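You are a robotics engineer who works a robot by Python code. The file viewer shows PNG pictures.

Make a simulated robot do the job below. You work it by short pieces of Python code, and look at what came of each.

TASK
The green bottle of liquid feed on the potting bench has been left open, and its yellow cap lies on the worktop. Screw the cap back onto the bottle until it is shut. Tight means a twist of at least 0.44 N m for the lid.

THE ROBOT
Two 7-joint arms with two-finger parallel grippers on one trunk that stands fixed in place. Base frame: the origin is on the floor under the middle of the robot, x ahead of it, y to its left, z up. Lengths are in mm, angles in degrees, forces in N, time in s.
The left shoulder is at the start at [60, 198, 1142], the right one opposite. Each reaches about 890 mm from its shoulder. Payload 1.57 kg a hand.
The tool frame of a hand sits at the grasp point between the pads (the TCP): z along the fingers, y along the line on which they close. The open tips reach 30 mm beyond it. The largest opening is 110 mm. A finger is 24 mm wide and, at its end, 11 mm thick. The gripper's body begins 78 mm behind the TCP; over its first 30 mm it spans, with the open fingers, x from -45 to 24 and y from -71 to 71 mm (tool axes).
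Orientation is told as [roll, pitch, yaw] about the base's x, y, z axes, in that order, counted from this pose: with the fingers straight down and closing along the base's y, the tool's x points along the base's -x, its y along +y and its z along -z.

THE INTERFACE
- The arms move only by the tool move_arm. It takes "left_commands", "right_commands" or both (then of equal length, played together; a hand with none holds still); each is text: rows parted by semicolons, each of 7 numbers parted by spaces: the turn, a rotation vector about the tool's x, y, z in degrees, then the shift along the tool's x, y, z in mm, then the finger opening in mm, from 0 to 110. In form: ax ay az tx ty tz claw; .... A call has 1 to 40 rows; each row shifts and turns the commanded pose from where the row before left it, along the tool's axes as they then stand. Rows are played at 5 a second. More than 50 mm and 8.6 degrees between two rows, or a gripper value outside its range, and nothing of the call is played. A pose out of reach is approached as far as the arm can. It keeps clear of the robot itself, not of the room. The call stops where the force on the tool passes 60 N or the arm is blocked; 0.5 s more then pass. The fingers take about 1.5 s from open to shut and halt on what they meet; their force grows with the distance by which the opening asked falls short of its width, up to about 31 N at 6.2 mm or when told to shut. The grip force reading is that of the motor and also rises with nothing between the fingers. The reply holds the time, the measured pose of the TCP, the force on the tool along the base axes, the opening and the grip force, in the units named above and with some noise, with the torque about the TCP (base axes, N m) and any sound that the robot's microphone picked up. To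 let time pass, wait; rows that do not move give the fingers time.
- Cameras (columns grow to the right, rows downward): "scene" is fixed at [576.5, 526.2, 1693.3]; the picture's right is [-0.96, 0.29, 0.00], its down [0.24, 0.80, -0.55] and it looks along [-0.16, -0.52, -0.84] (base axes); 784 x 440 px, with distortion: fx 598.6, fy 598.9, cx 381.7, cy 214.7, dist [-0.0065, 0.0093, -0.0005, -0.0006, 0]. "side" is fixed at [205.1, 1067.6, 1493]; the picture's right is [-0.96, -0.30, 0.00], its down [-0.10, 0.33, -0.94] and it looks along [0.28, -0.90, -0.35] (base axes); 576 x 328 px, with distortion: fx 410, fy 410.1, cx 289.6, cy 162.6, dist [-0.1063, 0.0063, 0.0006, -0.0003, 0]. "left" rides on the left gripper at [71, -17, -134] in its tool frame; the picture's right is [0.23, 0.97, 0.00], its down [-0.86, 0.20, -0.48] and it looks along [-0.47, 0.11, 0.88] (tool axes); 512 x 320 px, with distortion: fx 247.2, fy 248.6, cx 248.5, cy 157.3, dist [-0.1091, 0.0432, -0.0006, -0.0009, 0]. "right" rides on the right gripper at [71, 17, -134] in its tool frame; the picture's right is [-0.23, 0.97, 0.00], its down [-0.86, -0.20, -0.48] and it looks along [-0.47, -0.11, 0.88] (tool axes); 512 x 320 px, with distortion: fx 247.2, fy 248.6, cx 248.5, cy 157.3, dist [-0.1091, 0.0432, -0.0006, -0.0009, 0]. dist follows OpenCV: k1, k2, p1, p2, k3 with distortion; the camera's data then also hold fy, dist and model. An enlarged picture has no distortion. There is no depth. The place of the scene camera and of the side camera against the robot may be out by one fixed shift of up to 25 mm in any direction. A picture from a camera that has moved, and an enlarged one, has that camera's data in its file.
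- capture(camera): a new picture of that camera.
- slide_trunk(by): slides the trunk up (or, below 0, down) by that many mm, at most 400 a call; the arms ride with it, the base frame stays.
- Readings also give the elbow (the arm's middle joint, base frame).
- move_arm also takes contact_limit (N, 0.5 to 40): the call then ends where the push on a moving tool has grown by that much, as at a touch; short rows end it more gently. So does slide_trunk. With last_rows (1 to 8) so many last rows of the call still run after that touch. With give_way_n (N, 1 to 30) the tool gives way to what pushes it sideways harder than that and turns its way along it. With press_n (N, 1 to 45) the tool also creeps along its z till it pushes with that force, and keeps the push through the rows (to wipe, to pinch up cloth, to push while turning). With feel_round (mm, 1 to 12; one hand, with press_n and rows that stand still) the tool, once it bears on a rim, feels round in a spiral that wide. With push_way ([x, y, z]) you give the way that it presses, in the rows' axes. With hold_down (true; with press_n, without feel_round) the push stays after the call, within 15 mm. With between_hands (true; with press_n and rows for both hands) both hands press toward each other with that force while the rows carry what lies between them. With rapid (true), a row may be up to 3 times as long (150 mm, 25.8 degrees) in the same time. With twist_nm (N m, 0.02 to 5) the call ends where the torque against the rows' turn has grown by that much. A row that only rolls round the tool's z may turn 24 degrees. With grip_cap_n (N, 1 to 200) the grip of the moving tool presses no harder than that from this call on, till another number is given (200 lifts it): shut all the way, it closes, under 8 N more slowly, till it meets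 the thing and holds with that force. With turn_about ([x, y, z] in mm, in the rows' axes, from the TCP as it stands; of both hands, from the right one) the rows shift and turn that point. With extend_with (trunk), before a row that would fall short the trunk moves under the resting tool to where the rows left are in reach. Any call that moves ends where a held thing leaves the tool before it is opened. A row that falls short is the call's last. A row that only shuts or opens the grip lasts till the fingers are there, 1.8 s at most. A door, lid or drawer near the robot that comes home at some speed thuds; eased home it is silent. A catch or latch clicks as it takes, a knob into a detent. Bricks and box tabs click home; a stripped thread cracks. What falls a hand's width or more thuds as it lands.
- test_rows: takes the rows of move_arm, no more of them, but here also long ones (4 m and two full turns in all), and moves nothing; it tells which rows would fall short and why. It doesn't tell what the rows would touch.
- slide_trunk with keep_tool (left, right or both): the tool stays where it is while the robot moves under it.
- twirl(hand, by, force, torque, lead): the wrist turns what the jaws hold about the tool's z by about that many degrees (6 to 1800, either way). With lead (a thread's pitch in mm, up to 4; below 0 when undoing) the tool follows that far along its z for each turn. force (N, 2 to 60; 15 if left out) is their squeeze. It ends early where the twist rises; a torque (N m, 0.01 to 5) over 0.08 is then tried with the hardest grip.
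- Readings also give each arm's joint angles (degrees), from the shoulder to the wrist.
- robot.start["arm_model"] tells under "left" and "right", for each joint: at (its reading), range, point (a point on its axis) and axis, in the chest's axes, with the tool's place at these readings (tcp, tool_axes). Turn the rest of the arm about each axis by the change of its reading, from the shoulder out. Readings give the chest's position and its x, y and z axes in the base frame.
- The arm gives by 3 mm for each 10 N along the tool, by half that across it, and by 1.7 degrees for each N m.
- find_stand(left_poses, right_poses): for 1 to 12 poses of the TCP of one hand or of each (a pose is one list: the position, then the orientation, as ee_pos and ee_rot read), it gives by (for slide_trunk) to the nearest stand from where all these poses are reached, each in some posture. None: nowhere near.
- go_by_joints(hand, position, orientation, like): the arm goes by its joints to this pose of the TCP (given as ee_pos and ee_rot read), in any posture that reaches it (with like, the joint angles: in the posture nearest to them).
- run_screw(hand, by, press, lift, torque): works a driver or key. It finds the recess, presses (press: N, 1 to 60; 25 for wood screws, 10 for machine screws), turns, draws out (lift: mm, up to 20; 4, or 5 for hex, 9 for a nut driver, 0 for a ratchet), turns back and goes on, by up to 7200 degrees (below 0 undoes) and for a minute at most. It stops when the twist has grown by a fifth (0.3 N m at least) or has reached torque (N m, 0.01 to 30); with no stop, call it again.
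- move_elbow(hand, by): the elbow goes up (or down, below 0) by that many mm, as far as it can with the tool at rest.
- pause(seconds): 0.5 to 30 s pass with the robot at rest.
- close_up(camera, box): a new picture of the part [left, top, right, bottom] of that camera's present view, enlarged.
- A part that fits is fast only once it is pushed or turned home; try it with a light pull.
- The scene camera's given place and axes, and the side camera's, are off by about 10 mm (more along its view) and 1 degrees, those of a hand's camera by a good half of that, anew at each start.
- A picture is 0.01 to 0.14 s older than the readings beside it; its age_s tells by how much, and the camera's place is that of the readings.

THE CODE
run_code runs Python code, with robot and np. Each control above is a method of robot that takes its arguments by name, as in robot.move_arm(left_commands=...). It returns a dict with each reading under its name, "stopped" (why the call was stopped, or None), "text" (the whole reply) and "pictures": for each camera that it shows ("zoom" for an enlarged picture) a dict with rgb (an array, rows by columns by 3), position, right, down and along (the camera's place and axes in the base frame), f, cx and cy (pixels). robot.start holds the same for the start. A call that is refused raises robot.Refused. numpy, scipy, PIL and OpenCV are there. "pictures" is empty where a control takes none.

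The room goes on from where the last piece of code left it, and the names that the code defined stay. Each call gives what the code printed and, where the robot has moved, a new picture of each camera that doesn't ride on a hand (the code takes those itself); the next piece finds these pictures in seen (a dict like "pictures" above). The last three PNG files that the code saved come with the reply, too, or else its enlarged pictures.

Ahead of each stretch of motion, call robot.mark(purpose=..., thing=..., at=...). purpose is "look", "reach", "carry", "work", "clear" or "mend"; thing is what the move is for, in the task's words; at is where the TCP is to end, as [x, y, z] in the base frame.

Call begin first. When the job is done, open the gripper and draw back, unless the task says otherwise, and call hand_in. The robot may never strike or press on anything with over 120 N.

Request:
begin()

```text
The code runs in /workdir/runs/start0.
time: 0.0
left_ee_pos: [366.0, 284.8, 1185.7]
left_ee_rot: [0.1, 0.0, 0.0]
left_force: [-0.1, -0.3, 0.4]
left_wrist_torque: [-0.03, 0.03, 0.03]
left_grip_width: 110.2
left_gripper_force: 0.0
left_joint angles: [44.9, -17.5, 38.8, 110.5, -9.2, 80.8, -5.9]
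left_elbow: [31.9, 240.5, 1450.7]
right_ee_pos: [391.2, 2.6, 1186.7]
right_ee_rot: [0.0, -0.2, 0.0]
right_force: [0.2, -0.2, 0.5]
right_wrist_torque: [0.01, 0.02, -0.03]
right_grip_width: 109.9
right_gripper_force: 0.1
right_joint angles: [-74.4, 18.0, -40.2, 96.8, -5.0, 80.8, 35.8]
right_elbow: [112.9, -191.0, 1446.5]
trunk travel left (down, up): [-590.0, 0.0]
chest position: [0.8, 1.0, 1141.3]
chest axes: [[1.0, 0.0, -0.0009], [0.0, 1.0, -0.0006], [0.0009, 0.0006, 1.0]]
at 0 s; pictures: scene, side
```

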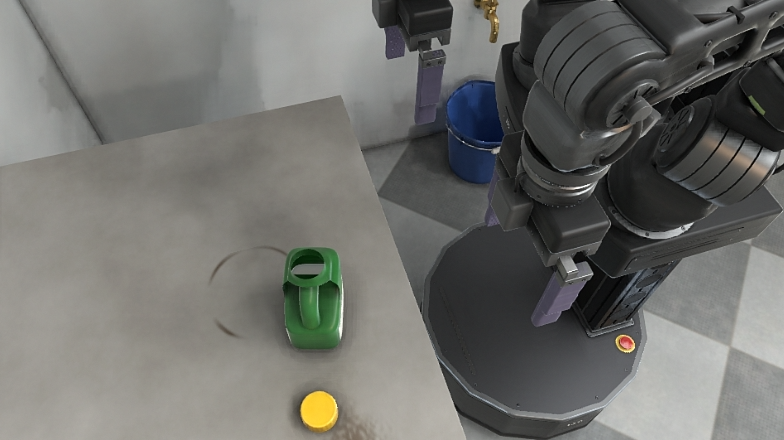

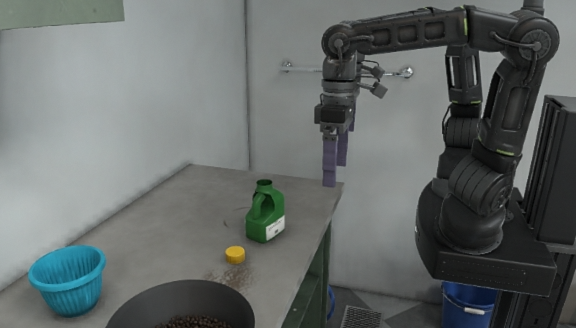

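```python
from PIL import Image
import cv2, json
print({k:(v if k not in('pictures','arm_model','text') else '...') for k,v in robot.start.items()})
for k,p in robot.start['pictures'].items():
    print(k,{a:b for a,b in p.items() if a!='rgb'})
print(robot.start['arm_model'])
z1=robot.close_up(camera='scene',box=[250,230,380,360])
z2=robot.close_up(camera='scene',box=[280,370,360,440])
z3=robot.close_up(camera='side',box=[205,165,305,275])
for z in (z1,z2,z3):
    print({a:(b if a!='rgb' else b.shape) for a,b in z['pictures']['zoom'].items()})
```

```text
{'stopped': None, 'text': '...', 'time': 0.0, 'left_ee_pos': [366.0, 284.8, 1185.7], 'left_ee_rot': [0.1, 0.0, 0.0], 'left_force': [-0.1, -0.3, 0.4], 'left_wrist_torque': [-0.03, 0.03, 0.03], 'left_grip_width': 110.2, 'left_gripper_force': 0.0, 'left_joint angles': [44.9, -17.5, 38.8, 110.5, -9.2, 80.8, -5.9], 'left_elbow': [31.9, 240.5, 1450.7], 'right_ee_pos': [391.2, 2.6, 1186.7], 'right_ee_rot': [0.0, -0.2, 0.0], 'right_force': [0.2, -0.2, 0.5], 'right_wrist_torque': [0.01, 0.02, -0.03], 'right_grip_width': 109.9, 'right_gripper_force': 0.1, 'right_joint angles': [-74.4, 18.0, -40.2, 96.8, -5.0, 80.8, 35.8], 'right_elbow': [112.9, -191.0, 1446.5], 'trunk travel left (down, up)': [-590.0, 0.0], 'chest position': [0.8, 1.0, 1141.3], 'chest axes': [[1.0, 0.0, -0.0009], [0.0, 1.0, -0.0006], [0.0009, 0.0006, 1.0]], 'pictures': '...', 'arm_model': '...'}
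scene {'position': array([ 576.5,  526.2, 1693.3]), 'right': array([-0.9576,  0.2881,  0.    ]), 'down': array([ 0.2413,  0.8021, -0.5463]), 'along': array([-0.1574, -0.5232, -0.8376]), 'f': 598.6, 'cx': 381.7, 'cy': 214.7, 'fy': 598.9, 'dist': array([-0.0065,  0.0093, -0.0005, -0.0006,  0.    ]), 'model': 'radial', 'age_s': 0.078}
right {'position': array([ 319.7,   19.4, 1321.7]), 'right': array([ 0.2289,  0.9735, -0.    ]), 'down': array([ 0.8542, -0.2009,  0.4795]), 'along': array([ 0.4669, -0.1098, -0.8775]), 'f': 247.2, 'cx': 248.5, 'cy': 157.3, 'fy': 248.6, 'dist': array([-0.1091,  0.0432, -0.0006, -0.0009,  0.    ]), 'model': 'radial', 'age_s': 0.028}
left {'position': array([ 294.4,  269.1, 1319.8]), 'right': array([-0.2268,  0.9739,  0.001 ]), 'down': array([0.8552, 0.1987, 0.4788]), 'along': array([ 0.4661,  0.1094, -0.878 ]), 'f': 247.2, 'cx': 248.5, 'cy': 157.3, 'fy': 248.6, 'dist': array([-0.1091,  0.0432, -0.0006, -0.0009,  0.    ]), 'model': 'radial', 'age_s': 0.032}
side {'position': array([ 205.1, 1067.6, 1493. ]), 'right': array([-0.9553, -0.2957,  0.    ]), 'down': array([-0.1022,  0.3304, -0.9383]), 'along': array([ 0.2774, -0.8964, -0.3458]), 'f': 410.0, 'cx': 289.6, 'cy': 162.6, 'fy': 410.1, 'dist': array([-0.1063,  0.0063,  0.0006, -0.0003,  0.    ]), 'model': 'radial', 'age_s': 0.103}
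{'left': {'at': [44.93, -17.52, 38.85, 110.55, -9.2, 80.78, -5.93], 'range': [[-129.0, 129.0], [-84.0, 118.0], [-147.0, 147.0], [2.0, 147.0], [-164.0, 164.0], [-81.0, 81.0], [-172.0, 172.0]], 'point': [[59.1, 142.9, -150.2], [59.0, 197.8, 0.4], [39.2, 209.5, 89.9], [28.0, 242.4, 305.7], [138.4, 259.5, 323.9], [362.1, 282.7, 287.8], [362.2, 282.8, 217.8]], 'axis': [[-0.0008, 0.3424, 0.9396], [-0.7061, 0.6652, -0.243], [0.214, -0.1267, -0.9686], [-0.1265, 0.9796, -0.156], [-0.9821, -0.1015, 0.1586], [-0.1025, 0.9947, 0.0018], [-0.0014, -0.002, 1.0]], 'slides': [False, False, False, False, False, False, False], 'tcp': [362.4, 283.1, 44.8], 'tool_axes': [[-1.0, 0.0007, -0.0014], [0.0007, 1.0, 0.002], [0.0014, 0.002, -1.0]]}, 'right': {'at': [-74.44, 17.96, -40.2, 96.78, -5.04, 80.79, 35.79], 'range': [[-129.0, 129.0], [-84.0, 118.0], [-147.0, 147.0], [2.0, 147.0], [-164.0, 164.0], [-81.0, 81.0], [-172.0, 172.0]], 'point': [[59.1, -144.0, -150.4], [59.0, -199.1, 0.2], [66.6, -203.5, 92.2], [113.7, -193.0, 305.4], [206.0, -130.4, 324.0], [388.6, 1.1, 288.3], [388.8, 1.2, 218.3]], 'axis': [[0.0008, 0.3434, -0.9392], [-0.9635, 0.2519, 0.0913], [0.0818, -0.0477, 0.9955], [-0.5712, 0.8163, 0.0861], [0.8014, 0.5772, -0.1569], [-0.5846, 0.8113, -0.0008], [0.0031, 0.0013, -1.0]], 'slides': [False, False, False, False, False, False, False], 'tcp': [389.3, 1.4, 45.3], 'tool_axes': [[-1.0, 0.0003, -0.0031], [0.0003, 1.0, 0.0013], [0.0031, 0.0013, -1.0]]}}
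{'position': array([ 576.5,  526.2, 1693.3]), 'right': array([-0.9576,  0.2881,  0.    ]), 'down': array([ 0.2413,  0.8021, -0.5463]), 'along': array([-0.1574, -0.5232, -0.8376]), 'f': 2041.0, 'cx': 619.2, 'cy': -52.4, 'age_s': 0.078, 'rgb': (443, 784, 3)}
{'position': array([ 576.5,  526.2, 1693.3]), 'right': array([-0.9576,  0.2881,  0.    ]), 'down': array([ 0.2413,  0.8021, -0.5463]), 'along': array([-0.1574, -0.5232, -0.8376]), 'f': 3785.2, 'cx': 781.8, 'cy': -982.3, 'age_s': 0.078, 'rgb': (443, 784, 3)}
{'position': array([ 205.1, 1067.6, 1493. ]), 'right': array([-0.9553, -0.2957,  0.    ]), 'down': array([-0.1022,  0.3304, -0.9383]), 'along': array([ 0.2774, -0.8964, -0.3458]), 'f': 1201.8, 'cx': 390.6, 'cy': -7.1, 'age_s': 0.103, 'rgb': (326, 576, 3)}
at 0 s; pictures: 002_zoom.png, 003_zoom.png, 004_zoom.png
```

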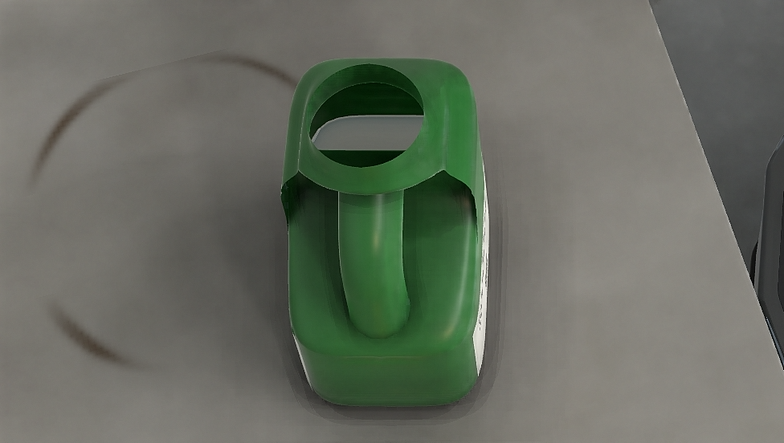

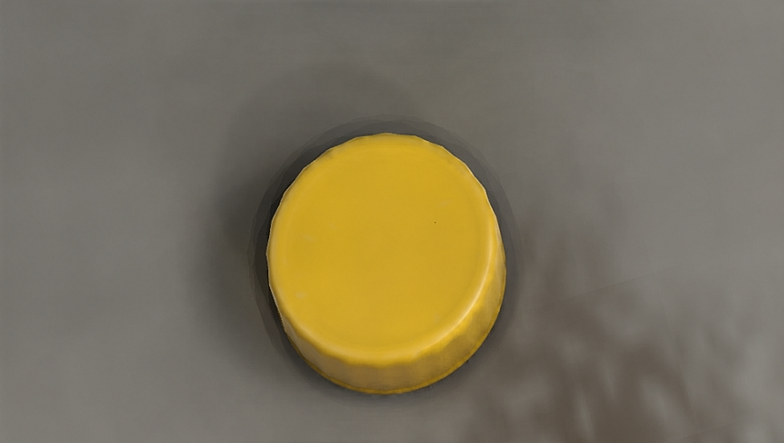

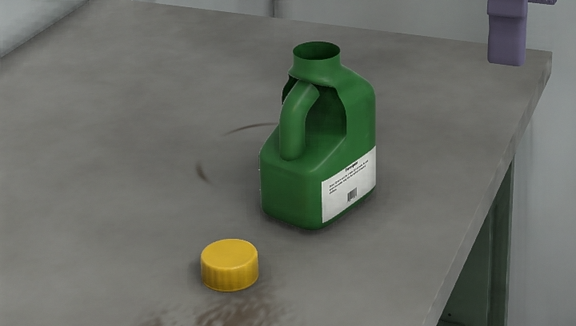

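```python
L0=robot.capture(camera='left')['pictures']['left']
R0=robot.capture(camera='right')['pictures']['right']
im=np.vstack([L0['rgb'],R0['rgb']])
Image.fromarray(im).resize((1024,1280),Image.LANCZOS).save('hands0.png')
z4=robot.close_up(camera='side',box=[235,172,295,247])['pictures']['zoom']
Image.fromarray(z4['rgb']).resize((1152,652),Image.LANCZOS).save('z4.png')
z5=robot.close_up(camera='side',box=[210,235,260,270])['pictures']['zoom']
Image.fromarray(z5['rgb']).resize((1152,652),Image.LANCZOS).save('z5.png')
for z in (z4,z5): print({a:(b if a!='rgb' else b.shape) for a,b in z.items()})
```

```text
{'position': array([ 205.1, 1067.6, 1493. ]), 'right': array([-0.9553, -0.2957,  0.    ]), 'down': array([-0.1022,  0.3304, -0.9383]), 'along': array([ 0.2774, -0.8964, -0.3458]), 'f': 1772.5, 'cx': 395.0, 'cy': -40.7, 'age_s': 0.103, 'rgb': (326, 576, 3)}
{'position': array([ 205.1, 1067.6, 1493. ]), 'right': array([-0.9553, -0.2957,  0.    ]), 'down': array([-0.1022,  0.3304, -0.9383]), 'along': array([ 0.2774, -0.8964, -0.3458]), 'f': 3733.1, 'cx': 789.6, 'cy': -661.8, 'age_s': 0.103, 'rgb': (326, 576, 3)}
at 0 s; pictures: hands0.png, z4.png, z5.png
```

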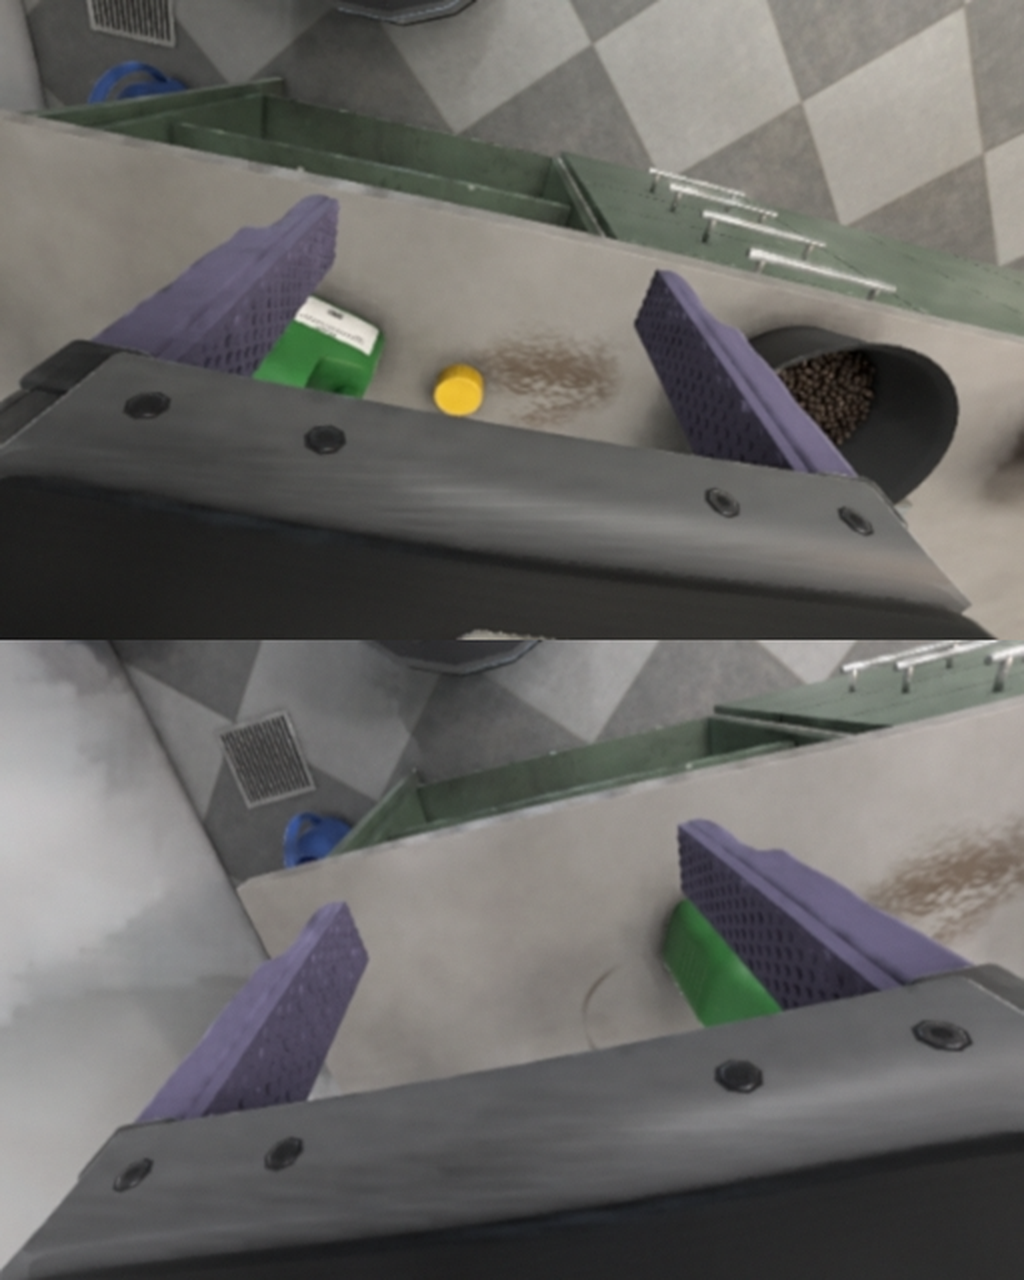

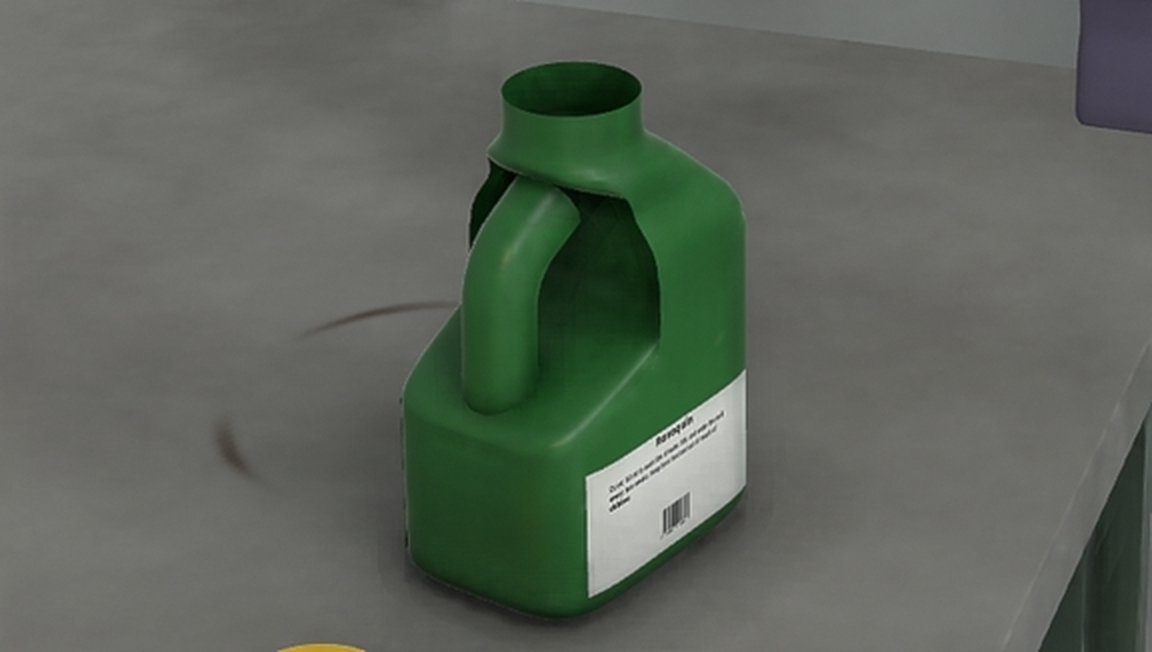

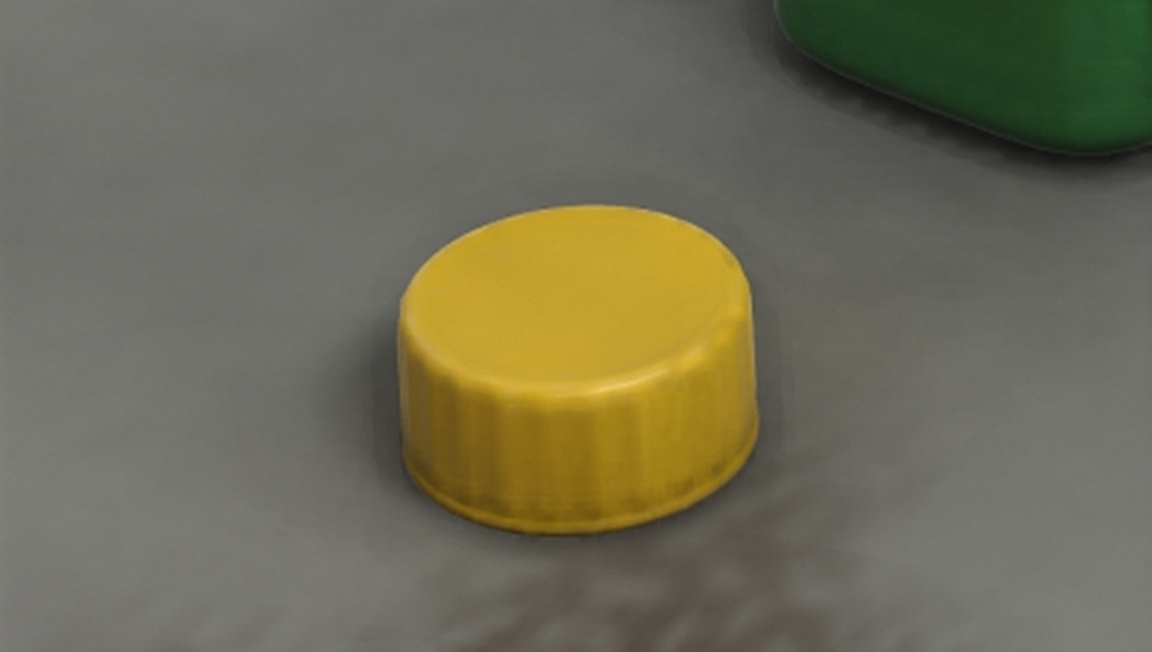

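```python
from scipy.spatial.transform import Rotation as Rot
from scipy.optimize import least_squares
def ray(p,u,v):
    fy=p.get('fy',p['f'])
    if 'dist' in p:
        K=np.array([[p['f'],0,p['cx']],[0,fy,p['cy']],[0,0,1]])
        xy=cv2.undistortPointsIter(np.array([[[u,v]]],float),K,np.array(p['dist']),None,None,(cv2.TERM_CRITERIA_COUNT|cv2.TERM_CRITERIA_EPS,50,1e-9))[0,0]
    else: xy=((u-p['cx'])/p['f'],(v-p['cy'])/fy)
    d=np.array(p['along'])+xy[0]*np.array(p['right'])+xy[1]*np.array(p['down'])
    return np.array(p['position'],float),d/np.linalg.norm(d)
def proj(p,X):
    X=np.atleast_2d(X)-np.array(p['position'])
    z=X@p['along'];x=X@p['right']/z;y=X@p['down']/z
    if 'dist' in p:
        k1,k2,p1,p2,k3=p['dist'];r2=x*x+y*y;k=1+k1*r2+k2*r2*r2+k3*r2**3
        x,y=x*k+2*p1*x*y+p2*(r2+2*x*x),y*k+p1*(r2+2*y*y)+2*p2*x*y
    return np.c_[x*p['f']+p['cx'],y*p.get('fy',p['f'])+p['cy']]
def tri(*rays):
    A=np.zeros((3,3));b=np.zeros(3)
    for o,d in rays:
        M=np.eye(3)-np.outer(d,d);A+=M;b+=M@o
    X=np.linalg.solve(A,b)
    return X.round(1),[round(float(np.linalg.norm(np.cross(X-o,d))),1) for o,d in rays]
def onz(r,z):
    o,d=r;return (o+d*(z-o[2])/d[2]).round(1)
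Z1,Z2,Z3=[z['pictures']['zoom'] for z in (z1,z2,z3)]
S0=robot.start['pictures']['scene'];D0=robot.start['pictures']['side']
print('captop',tri(ray(Z2,383,248),ray(z5,576/2,298/2)))
print('captop3',tri(ray(Z2,383,248),ray(z5,576/2,298/2),ray(L0,229,197.5)))
print('captop sc-L',tri(ray(Z2,383,248),ray(L0,229,197.5)))
print('captop sd-L',tri(ray(z5,576/2,298/2),ray(L0,229,197.5)))
print('neck',tri(ray(Z1,366,115),ray(z4,572/2,89/2)))
print('corner',tri(ray(S0,341,96),ray(D0,343,182.5)),tri(ray(S0,341,96),ray(R0,119,(886-640)/2)),tri(ray(D0,343,182.5),ray(R0,119,(886-640)/2)))
for n,P in (('L',[366,284.8+55,1155.7]),('L',[366,284.8-55,1155.7]),('R',[391.2,2.6+55,1156.7]),('R',[391.2,2.6-55,1156.7])):
    print(n,proj(S0,P),proj(D0,P),proj(L0 if n=='L' else R0,P))
a=robot.close_up(camera='scene',box=[400,60,470,135])['pictures']['zoom']
b=robot.close_up(camera='scene',box=[510,260,600,335])['pictures']['zoom']
c=robot.close_up(camera='side',box=[305,130,365,195])['pictures']['zoom']
```

```text
captop (array([585.1, 309.4, 958. ]), [8.6, 8.6])
captop3 (array([586. , 302.5, 949.5]), [11.0, 8.0, 4.3])
captop sc-L (array([594.4, 303.3, 931.6]), [3.4, 3.4])
captop sd-L (array([580.2, 298.6, 954. ]), [0.9, 0.9])
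neck (array([ 555.3,  181.5, 1086.8]), [9.6, 9.6])
corner (array([ 420.8, -206.1,  942.6]), [12.6, 12.6]) (array([ 421.5, -260.4,  879.9]), [3.3, 3.3]) (array([ 410.8, -223.5,  942.8]), [1.9, 1.9])
L [[533.88358377 310.84966032]] [[320.55399925 192.59742093]] [[317.86833662 152.91024192]]
L [[490.56227334 219.52304377]] [[331.80602184 173.03510643]] [[171.33543459 121.60317002]]
R [[416.78275458 109.25764153]] [[335.70043269 148.42207721]] [[323.6160178  120.99518901]]
R [[389.90573318  49.40180456]] [[343.13912729 136.93944127]] [[177.94351163 152.49369665]]
at 0 s; pictures: 009_zoom.png, 010_zoom.png, 011_zoom.png
```

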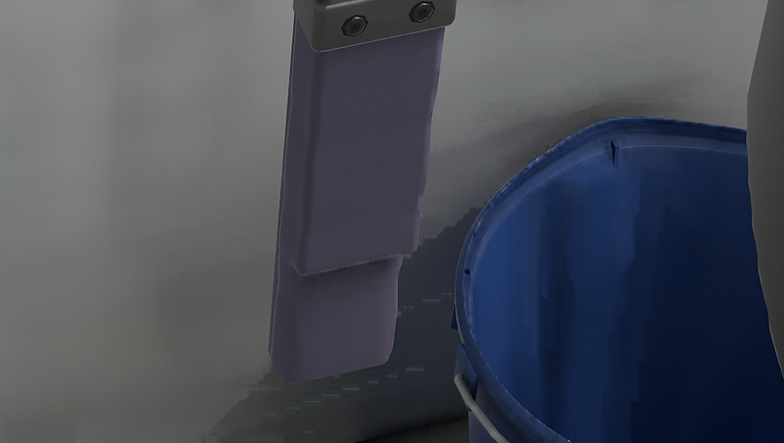

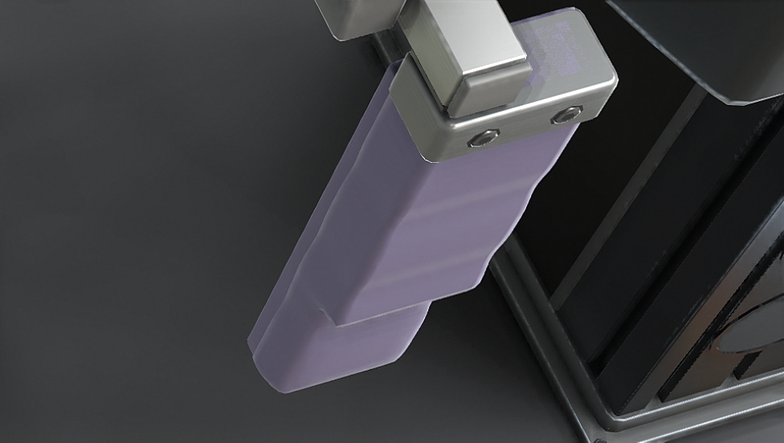

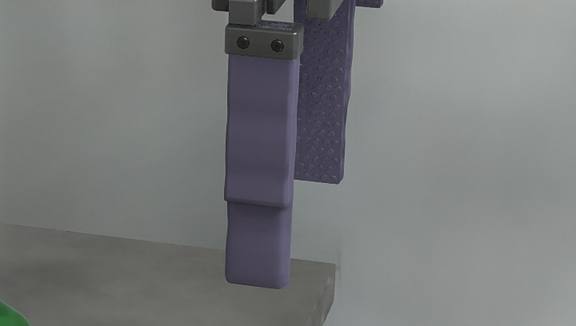

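```python
def show(name,ps,scale=2):
    ims=[cv2.resize(p['rgb'],None,fx=scale,fy=scale,interpolation=cv2.INTER_CUBIC) for p in ps]
    w=max(i.shape[1] for i in ims)
    Image.fromarray(np.vstack([np.pad(i,((0,0),(0,w-i.shape[1]),(0,0))) for i in ims])).save(name)
def cu(cam,box): return robot.close_up(camera=cam,box=box)['pictures']['zoom']
l1=cu('left',[130,85,260,215]); l2=cu('left',[290,115,370,185])
r1=cu('right',[100,105,200,180]); r2=cu('right',[280,75,400,210])
s1=cu('scene',[310,75,380,125]); d1=cu('side',[170,150,360,200])
show('a.png',[l1,l2]);show('b.png',[r1,r2]);show('c.png',[s1],1)
for p in (l1,l2,r1,r2,s1): print(p['rgb'].shape,p['f'],p['cx'],p['cy'])
```

```text
(320, 512, 3) 593.9 388.6 178.0
(320, 512, 3) 1104.7 -116.8 193.3
(320, 512, 3) 1021.8 675.5 223.1
(320, 512, 3) 562.9 38.9 195.1
(443, 784, 3) 5301.8 716.7 1236.9
at 0 s; pictures: a.png, b.png, c.png
```

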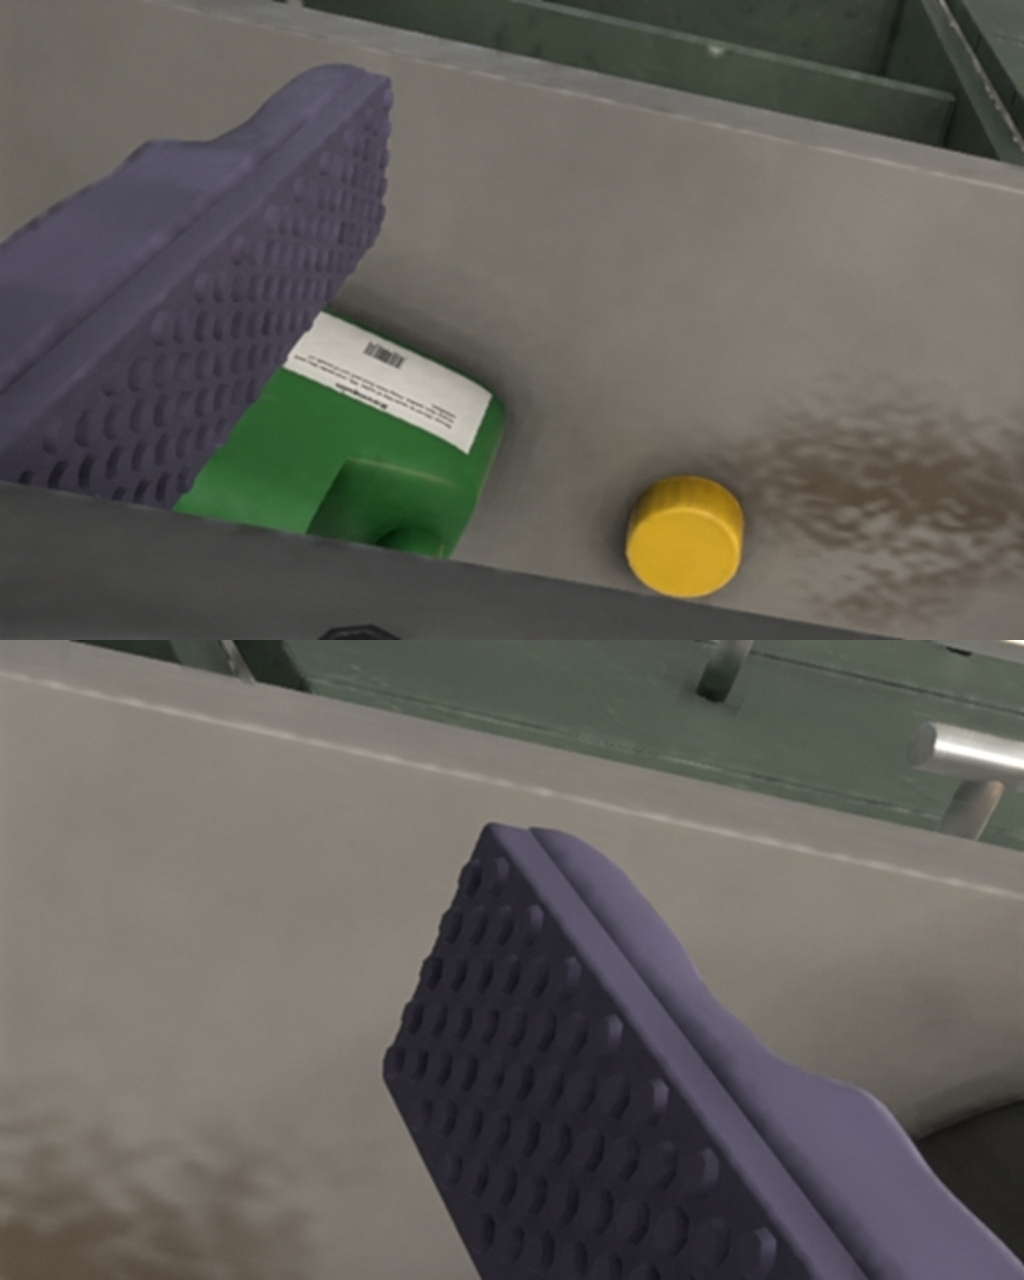

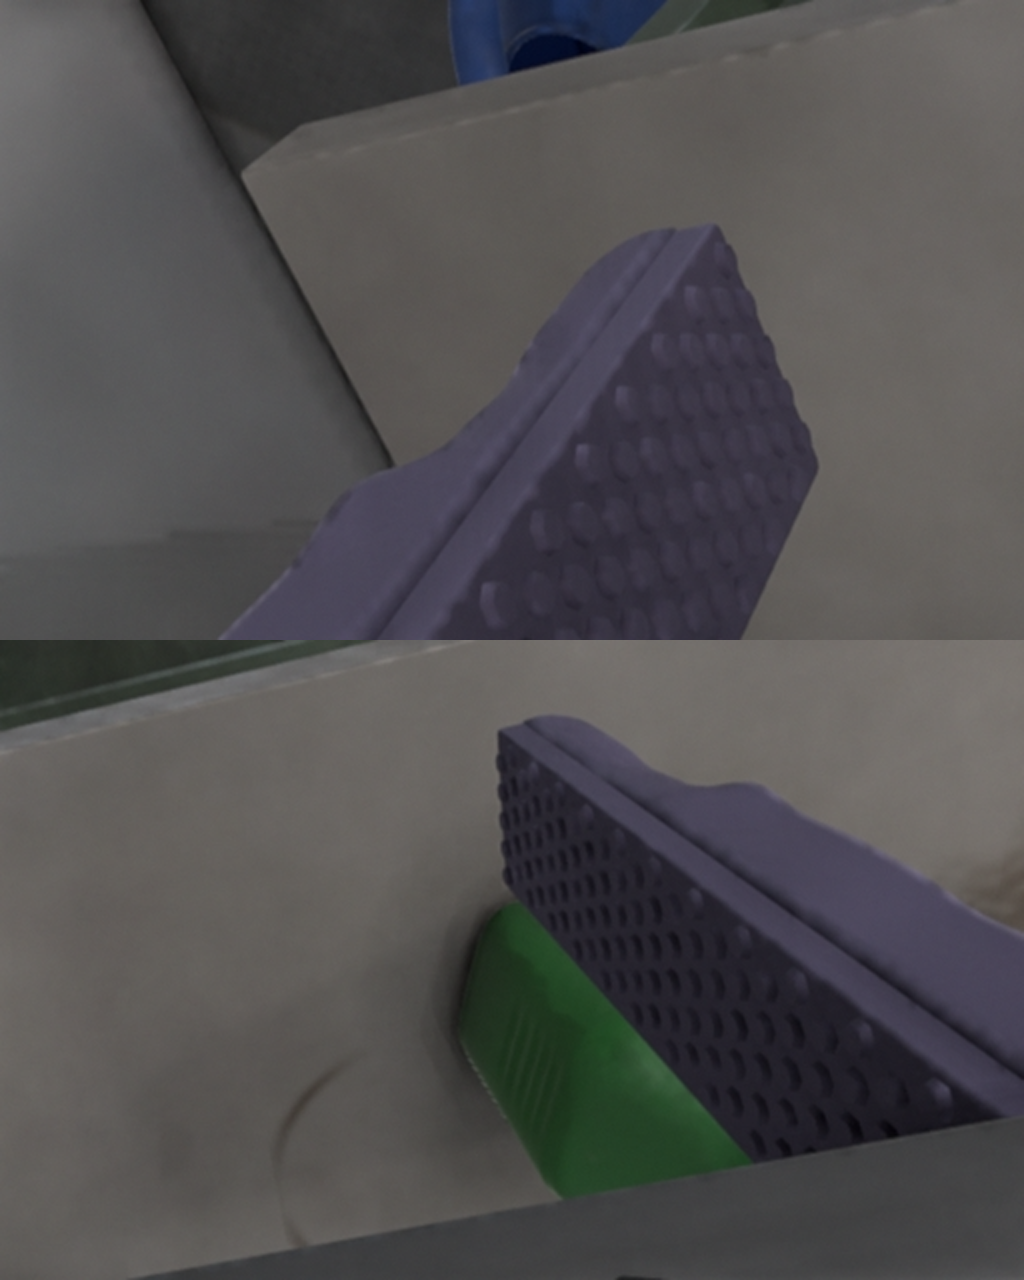

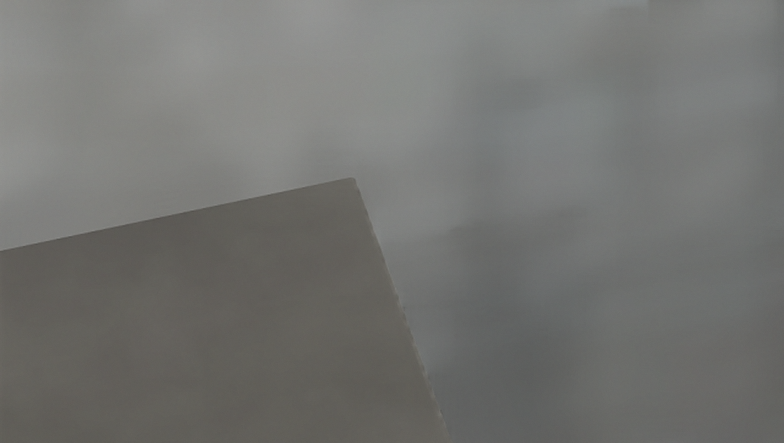

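```python
R_DOWN=np.diag([-1.,1,-1])
def Rtool(rot): return Rot.from_euler('xyz',rot,degrees=True).as_matrix()@R_DOWN
def rpy(R): return Rot.from_matrix(R@R_DOWN.T).as_euler('xyz',degrees=True)
def toolpt(rd,h,p): return np.array(rd[h+'_ee_pos'])+Rtool(rd[h+'_ee_rot'])@np.array(p,float)
CAMS=['scene','side','left','right']
def corr(p,d):
    R=np.c_[p['right'],p['down'],p['along']]
    R2=R@Rot.from_rotvec(np.radians(d[3:])).as_matrix()
    q=dict(p);q['position']=np.array(p['position'])+R@d[:3];q['right'],q['down'],q['along']=R2.T
    return q
st=robot.start
obs=[]
def O(cam,p,P,u,v,s=1.0): obs.append((cam,p,P,np.array([u,v],float),s))  # s in mm
O('scene',b,toolpt(st,'left',[-12,66,30]),283,394,1.5);O('scene',b,toolpt(st,'left',[12,66,30]),400,359,1.5);O('scene',b,toolpt(st,'left',[-12,55,30]),247,344,1.5)
O('scene',a,toolpt(st,'right',[-12,66,30]),286,384,1.5);O('scene',a,toolpt(st,'right',[12,66,30]),390,362,1.5);O('scene',a,toolpt(st,'right',[-12,55,30]),268,353,1.5)
O('side',c,toolpt(st,'left',[-12,66,30]),225,284,1.5);O('side',c,toolpt(st,'left',[12,66,30]),286,289,1.5);O('side',c,toolpt(st,'left',[12,-55,30]),342,184,1.5)
O('left',l1,toolpt(st,'left',[12,-55,30]),390/2,78/2,1);O('left',l1,toolpt(st,'left',[-12,-55,30]),381/2,232/2,1)
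O('left',l2,toolpt(st,'left',[12,55,30]),488/2,(823-640)/2,1);O('left',l2,toolpt(st,'left',[-12,55,30]),383/2,(1075-640)/2,1)
O('right',r1,toolpt(st,'right',[12,-55,30]),717/2,225/2,1);O('right',r1,toolpt(st,'right',[-12,-55,30]),819/2,467/2,1)
O('right',r2,toolpt(st,'right',[12,55,30]),498/2,(731-640)/2,1);O('right',r2,toolpt(st,'right',[-12,55,30]),505/2,(886-640)/2,1)
O('scene',Z2,'cap',383,248,.7);O('side',z5,'cap',576/2,298/2,.7);O('left',l1,'cap',683/2,553/2,.7)
O('scene',Z1,'neck',366,115,.7);O('side',z4,'neck',572/2,89/2,.7)
O('scene',s1,'corner',355,177,1);O('side',c,'corner',336,264,1.5);O('right',r1,'corner',242/2,175/2,1)
O('side',z4,'labT',586/2,476/2,.7);O('left',l1,'labT',468/2,453/2,.7);O('scene',Z1,'labT',472,338,1.5)
O('side',z4,'labB',589/2,598/2,.7);O('left',l1,'labB',492/2,394/2,.7);O('scene',Z1,'labB',478,377,1.5)
O('side',z4,'bar',677/2,514/2,1);O('left',l1,'bar',384/2,355/2,1)
def BA(obs,verbose=True,extra=None):
    names=sorted({o[2] for o in obs if isinstance(o[2],str)})
    X0=[tri(*[ray(o[1],*o[3]) for o in obs if isinstance(o[2],str) and o[2]==n])[0] for n in names]
    x0=np.r_[np.zeros(24),np.ravel(X0)]
    sig=np.r_[[15,15,18,.8,.8,.8]*2,[3.5,3.5,5,.45,.45,.45]*2]
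    def res(x):
        D={c:x[6*i:6*i+6] for i,c in enumerate(CAMS)};P={n:x[24+3*i:27+3*i] for i,n in enumerate(names)}
        r=[]
        for cam,p,Q,uv,s in obs:
            q=corr(p,D[cam]);X=P[Q] if isinstance(Q,str) else Q
            z=(X-q['position'])@q['along']
            r+=list((proj(q,X)[0]-uv)*z/q['f']/s)
        r+=list(x[:24]/sig)
        if extra: r+=list(extra(D,P))
        return np.array(r)
    s=least_squares(res,x0);x=s.x
    C=np.linalg.inv(s.jac.T@s.jac);sd=np.sqrt(np.diag(C))
    D={c:x[6*i:6*i+6] for i,c in enumerate(CAMS)};P={n:x[24+3*i:27+3*i] for i,n in enumerate(names)}
    if verbose:
        for c_ in CAMS: print(c_,D[c_].round(2))
        for i,n in enumerate(names): print(n,P[n].round(1),sd[24+3*i:27+3*i].round(1))
        print('res',s.fun[:2*len(obs)].round(1))
    return D,P
D,P=BA(obs)
```

```text
scene [-1.305e+01 -1.000e-02 -1.148e+01  5.400e-01  3.000e-01  1.300e-01]
side [-18.33  10.73   1.79  -0.3    0.     0.08]
left [ 0.37  1.66  7.83 -0.3  -0.32  0.14]
right [-4.86  3.81 15.8  -0.32 -0.17  0.06]
bar [537.2 175.4 931.1] [2.2 2.2 3.4]
cap [601.9 299.4 932.9] [2.3 1.5 3.1]
corner [ 428.4 -250.1  909.7] [2.  5.4 6.1]
labB [551.5 214.5 921.6] [2.1 1.8 3.2]
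labT [551.3 214.8 962.9] [1.9 1.6 2.8]
neck [ 571.8  164.5 1063.6] [1.5 1.8 2.3]
res [-1.1  0.6  0.5  0.1 -0.2 -0.4 -0.1  0.2  0.7 -0.2  0.  -0.8  0.2 -0.3
  0.   0.3 -0.7 -0.1  0.7 -0.4  0.3  0.5 -0.2 -0.4 -0.5  0.3  0.2 -0.6
  0.5  0.2 -0.7 -0.1 -0.4  0.8  0.1 -0.1  0.   0.2 -0.   0.2 -0.2  0.2
  0.3 -0.1 -0.1  0.   0.3 -0.   0.1  0.1  0.   0.2 -0.1  0.2  0.3 -0.
 -0.1 -0.1 -0.1 -0.1  0.1  0.2 -0.3 -0.2  0.1 -0.3]
at 0 s; pictures: none, as the robot has not moved
```

```python
def C(cam,p): return corr(p,D[cam])
def circ(c,r,n=72):
    t=np.linspace(0,2*np.pi,n);return np.c_[c[0]+r*np.cos(t),c[1]+r*np.sin(t),np.full(n,c[2])]
def draw(p,curves,scale=2,col=(255,0,0)):
    im=cv2.resize(p['rgb'],None,fx=scale,fy=scale,interpolation=cv2.INTER_CUBIC).copy()
    for cv_ in curves:
        uv=(proj(p,cv_)+.5)*scale-.5
        cv2.polylines(im,[np.round(uv*16).astype(np.int32)],False,col,1,cv2.LINE_AA,4)
    return im
def stack(name,ims):
    w=max(i.shape[1] for i in ims)
    Image.fromarray(np.vstack([np.pad(i,((0,0),(0,w-i.shape[1]),(0,0))) for i in ims])).save(name)
q=C('side',z5);dist=(P['cap']-q['position'])@q['along']
print('cap dia',(752-399)/2*dist/q['f'])
q=C('scene',Z2);dist=(P['cap']-q['position'])@q['along'];print('cap dia',(500-268)*dist/q['f'])
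q=C('scene',Z1);dist=(P['neck']-q['position'])@q['along'];print('neck dia',(425-308)*dist/q['f'])
q=C('side',z4);dist=(P['neck']-q['position'])@q['along'];print('neck dia',(642-501)/2*dist/q['f'])
for z in (963,): print('label far top',onz(ray(C('side',z4),746/2,369/2),z),onz(ray(C('side',z4),746/2,486/2),921.6))
for uv in [(293,335),(300,352),(470,352),(478,335)]: print('shoulder',onz(ray(C('scene',Z1),*uv),975))
for uv in [(312,398),(335,405),(450,405),(470,398)]: print('base',onz(ray(C('scene',Z1),*uv),914))
for uv in [(296,85),(286,170),(472,85),(476,170),(330,59),(430,59)]: print('top sh',onz(ray(C('scene',Z1),*uv),1022))
cp=P['cap'];nk=P['neck']
cur=[circ(cp,23),circ(cp-[0,0,23],23.5),circ(nk,19),circ(nk-[0,0,15],19)]
stack('a.png',[draw(C('side',z5),cur),draw(C('side',z4),cur)])
stack('b.png',[draw(C('scene',Z2),cur,1),draw(C('scene',Z1),cur,1)])
```

```text
cap dia 46.887336532181514
cap dia 46.60322141819822
neck dia 41.72519598302861
neck dia 42.09206281297348
label far top [526.9 137.  963. ] [527.1 137.1 921.6]
shoulder [617.2 198.8 975. ]
shoulder [616.1 206.3 975. ]
shoulder [554.6 225.  975. ]
shoulder [549.9 219.3 975. ]
base [617.7 200.1 914. ]
base [609.4 205.7 914. ]
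base [565.  219.2 914. ]
base [556.5 218.7 914. ]
top sh [ 593.1  120.  1022. ]
top sh [ 604.3  154.7 1022. ]
top sh [ 528.6  139.6 1022. ]
top sh [ 536.4  175.4 1022. ]
top sh [ 578.1  112.5 1022. ]
top sh [ 541.2  123.7 1022. ]
at 0 s; pictures: a.png, b.png
```

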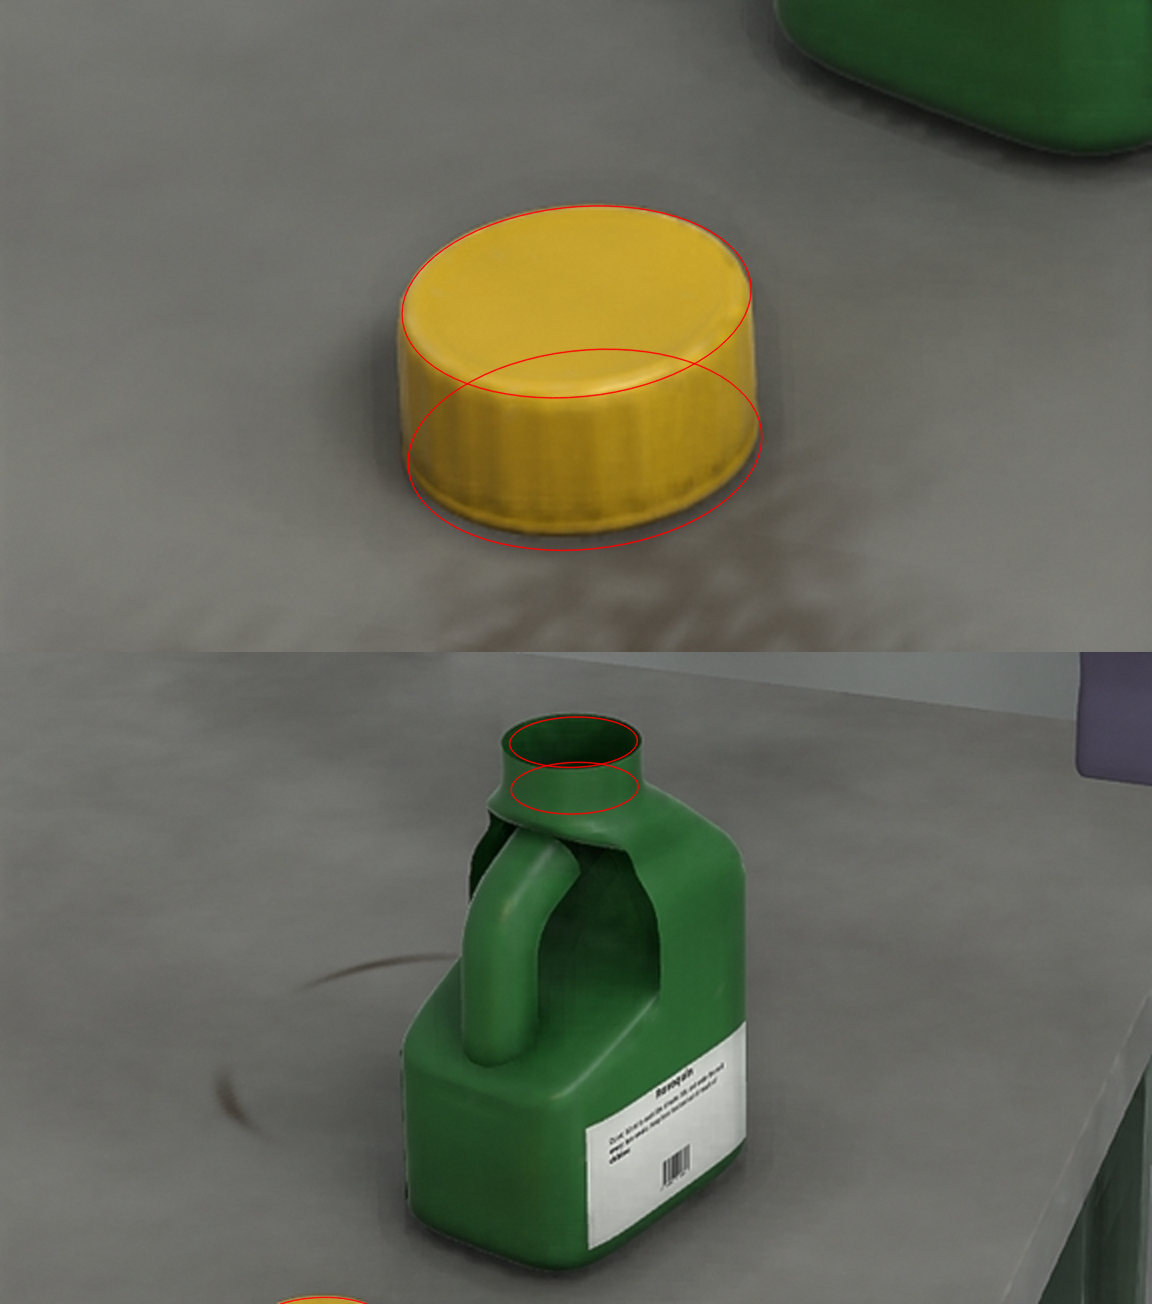

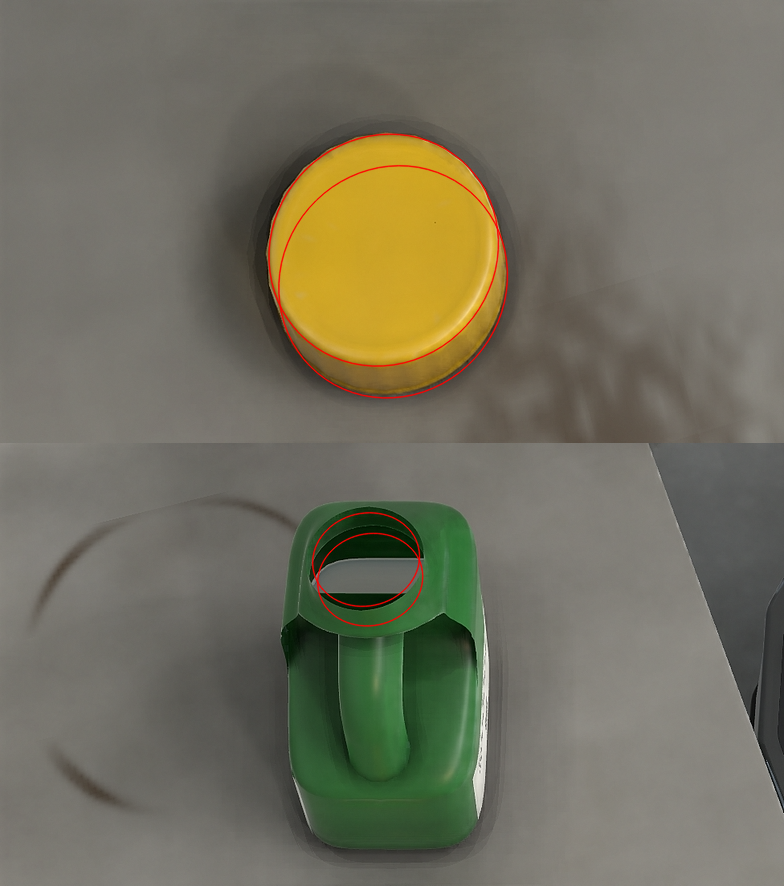

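```python
from scipy.spatial.transform import Slerp
AM=robot.start['arm_model']
def fk(h,q,chest=np.array([0.8,1.0,1141.3])):
    m=AM[h];R=np.eye(3);t=np.zeros(3);pts=[]
    for i in range(7):
        ax=np.array(m['axis'][i]);p=np.array(m['point'][i])
        pts.append(R@p+t+chest)
        Ri=Rot.from_rotvec(ax/np.linalg.norm(ax)*np.radians(q[i]-m['at'][i])).as_matrix()
        t=t+R@(p-Ri@p);R=R@Ri
    return R@np.array(m['tcp'])+t+chest,R@np.array(m['tool_axes']).T,np.array(pts)
def ik(h,pos,R,q0):
    lo,hi=np.array(AM[h]['range']).T
    def r(q):
        p,Rq,_=fk(h,q);return np.r_[p-pos,np.degrees(Rot.from_matrix(Rq@R.T).as_rotvec())*5,(q-q0)*0.02]
    s=least_squares(r,np.clip(q0,lo+.1,hi-.1),bounds=(lo,hi));return s.x,np.linalg.norm(s.fun[:6])
def rows_from(p0,R0_,poses):
    out=[];p=np.array(p0,float);R=R0_
    for pn,Rn,g in poses:
        rv=np.degrees(Rot.from_matrix(R.T@Rn).as_rotvec());t=R.T@(np.array(pn)-p)
        out.append(' '.join('%.3f'%v for v in [*rv,*t,g]));p=np.array(pn,float);R=Rn
    return '; '.join(out)
def ease(n,k=0.25):
    t=(np.arange(n)+.5)/n;v=np.minimum(1,np.minimum(t,1-t)/k+0.15);return np.cumsum(v)/v.sum()
def bez(ctrl,s):
    c=[np.array(x,float) for x in ctrl]
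    while len(c)>1:c=[(1-s)*x+s*y for x,y in zip(c[:-1],c[1:])]
    return c[0]
def path(ctrl,Ra,Rb,g0,g1,n,k=0.25):
    sl=Slerp([0,1],Rot.from_matrix([Ra,Rb]))
    return [(bez(ctrl,s),sl(min(s,1)).as_matrix(),g0+(g1-g0)*s) for s in ease(n,k)]
def cur(rd,h): return np.array(rd[h+'_ee_pos']),Rtool(rd[h+'_ee_rot'])
ang=np.radians(17.4);U=np.array([np.sin(ang),np.cos(ang),0]);V=np.array([np.cos(ang),-np.sin(ang),0]);Zu=np.array([0,0,1.])
def Rside(t):
    t=np.radians(t);z=U*np.cos(t)-Zu*np.sin(t);x=U*np.sin(t)+Zu*np.cos(t);return np.c_[x,np.cross(z,x),z]
BC=np.array([572.5,165.5,0])
for t in (15,25,35):
  for flip in (0,1):
    R=Rside(t)@(np.diag([-1.,-1,1]) if flip else np.eye(3))
    q=np.array(AM['right']['at']);p0,R0_=cur(st,'right');tgt=BC-15*U+[0,0,985]
    for pn,Rn,g in path([p0,tgt-R[:,2]*250,tgt],R0_,R,110,110,25): q,e=ik('right',pn,Rn,q)
    print(t,flip,rpy(R).round(0),q.round(0),round(e,1),fk('right',q)[2][[3,5]].round(0).tolist(),np.degrees(Rot.from_matrix(R0_.T@R).magnitude()).round())
for yaw in (90,140):
    q=np.array(AM['left']['at']);p0,R0_=cur(st,'left');R=Rtool([0,0,yaw])
    for pn,Rn,g in path([p0,[602,299,1100],[602,299,947]],R0_,R,110,110,20): q,e=ik('left',pn,Rn,q)
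    print(yaw,q.round(0),e)
    for pn,Rn,g in path([[602,299,947],[602,299,1150],[572,165,1085]],R,R,110,110,20): q,e=ik('left',pn,Rn,q)
    print(yaw,q.round(0),e,fk('left',q)[2][[3,5]].round(0).tolist())
```

```text
15 0 [   0.   75. -107.] [-25.  55. -16. 101. 109.  56.  27.] 0.0 [[311.0, -152.0, 1317.0], [498.0, -73.0, 1048.0]] 124.0
15 1 [ -0. -75.  73.] [  -9.   53.    3.  101.  100.   44. -157.] 0.0 [[325.0, -212.0, 1302.0], [498.0, -73.0, 1048.0]] 100.0
25 0 [   0.   65. -107.] [-31.  52. -21. 101. 102.  48.  38.] 0.0 [[292.0, -138.0, 1339.0], [502.0, -59.0, 1088.0]] 120.0
25 1 [  0. -65.  73.] [   2.   52.   20.  101.   80.   24. -142.] 0.0 [[322.0, -251.0, 1298.0], [502.0, -59.0, 1088.0]] 94.0
35 0 [   0.   55. -107.] [-37.  50. -25.  98.  89.  41.  54.] 0.0 [[275.0, -122.0, 1352.0], [509.0, -39.0, 1124.0]] 117.0
35 1 [  0. -55.  73.] [  -2.   49.   21.   98.   48.   17. -108.] 0.0 [[315.0, -240.0, 1313.0], [508.0, -39.0, 1124.0]] 89.0
90 [ 24.  45.  25.  75. -41.  67. 102.] 0.00021682329090999037
90 [  0.  33.  16.  78. -29.  77. 112.] 0.00013569064901676353 [[255.0, 273.0, 1371.0], [572.0, 165.0, 1328.0]]
140 [ 21.  44.  20.  75. -37.  65. 150.] 0.000300502714194397
140 [  0.  33.  16.  78. -29.  77. 162.] 0.0001356477142434153 [[255.0, 273.0, 1371.0], [572.0, 165.0, 1328.0]]
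at 0 s; pictures: none, as the robot has not moved
```

```python
RR=Rside(10);RL=Rtool([0,0,130])
gR=BC-18*U+[0,0,992]
preR=gR-RR[:,2]*85
pL,RL0=cur(st,'left');pR,RR0=cur(st,'right')
n=22
PL=path([pL,[590,298,1170],[602,299,1100],[602,299,995]],RL0,RL,110,72,n,k=.2)
PR=path([pR,[450,-30,1130],preR-RR[:,2]*70,preR],RR0,RR,110,110,n,k=.2)
rl=rows_from(pL,RL0,PL);rr=rows_from(pR,RR0,PR)
for r_ in (rl,rr):
    A=np.array([[float(x) for x in s.split()] for s in r_.split(';')]);print(np.linalg.norm(A[:,:3],axis=1).max(),np.linalg.norm(A[:,3:6],axis=1).max())
print(preR,gR)
print(robot.test_rows(left_commands=rl,right_commands=rr)['text'])
q=np.array(AM['right']['at'])
for pn,Rn,g in PR:
    q,e=ik('right',pn,Rn,q);print(pn.round(0),q.round(0),round(e,1))
```

```text
6.90200325992389 27.804022460787934
6.696784377594966 15.465322078767063
[ 542.08496203   68.44549582 1006.7600951 ] [567.11726574 148.32367409 992.        ]
left hand would fall short: row 8, 9, 10, 11, 12, 13, 14, 15, 16, 17, 18, 20, 22 (row 8: joint 1, 6 at its end (1 is at the shoulder); short by 7.0 mm and 2.0 degrees; another posture of the arm reaches the last pose; with extend_with the robot looks for a place from which the rows are in reach)
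[3.940e+02 1.000e+00 1.184e+03] [-73.  18. -40.  97.  -4.  81.  36.] 0.0
[ 3.98e+02 -1.00e+00  1.18e+03] [-72.  19. -41.  96.  -1.  80.  35.] 0.0
[ 405.   -4. 1172.] [-69.  19. -41.  96.   2.  79.  35.] 0.0
[ 414.   -7. 1162.] [-65.  20. -42.  96.   7.  78.  34.] 0.0
[ 424.   -9. 1151.] [-61.  21. -42.  97.  12.  77.  34.] 0.0
[ 434.  -10. 1140.] [-57.  23. -42.  97.  17.  76.  33.] 0.0
[ 444.  -10. 1128.] [-53.  25. -42.  97.  23.  75.  32.] 0.0
[ 453.   -9. 1116.] [-50.  26. -42.  97.  29.  74.  31.] 0.0
[ 463.   -8. 1104.] [-46.  28. -41.  98.  34.  74.  31.] 0.0
[ 472.   -5. 1092.] [-42.  30. -40.  98.  40.  73.  30.] 0.0
[ 4.81e+02 -1.00e+00  1.08e+03] [-39.  32. -39.  99.  46.  72.  30.] 0.0
[ 490.    3. 1069.] [-35.  34. -37.  99.  51.  72.  29.] 0.0
[ 498.    8. 1058.] [-32.  36. -36. 100.  57.  71.  29.] 0.0
[ 506.   14. 1048.] [-30.  38. -34. 101.  63.  71.  28.] 0.0
[ 513.   21. 1038.] [-27.  40. -33. 102.  69.  70.  28.] 0.0
[ 520.   28. 1030.] [-25.  41. -31. 104.  75.  69.  27.] 0.0
[ 526.   36. 1022.] [-23.  43. -29. 105.  81.  69.  26.] 0.0
[ 532.   45. 1016.] [-22.  44. -27. 107.  88.  68.  25.] 0.0
[ 536.   54. 1011.] [-20.  46. -25. 109.  94.  68.  25.] 0.0
[ 539.   61. 1009.] [-20.  47. -23. 110.  99.  68.  24.] 0.0
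[ 541.   66. 1007.] [-19.  47. -22. 111. 102.  68.  23.] 0.0
[ 542.   68. 1007.] [-19.  48. -21. 111. 104.  68.  23.] 0.0
at 0 s; pictures: scene, side
```

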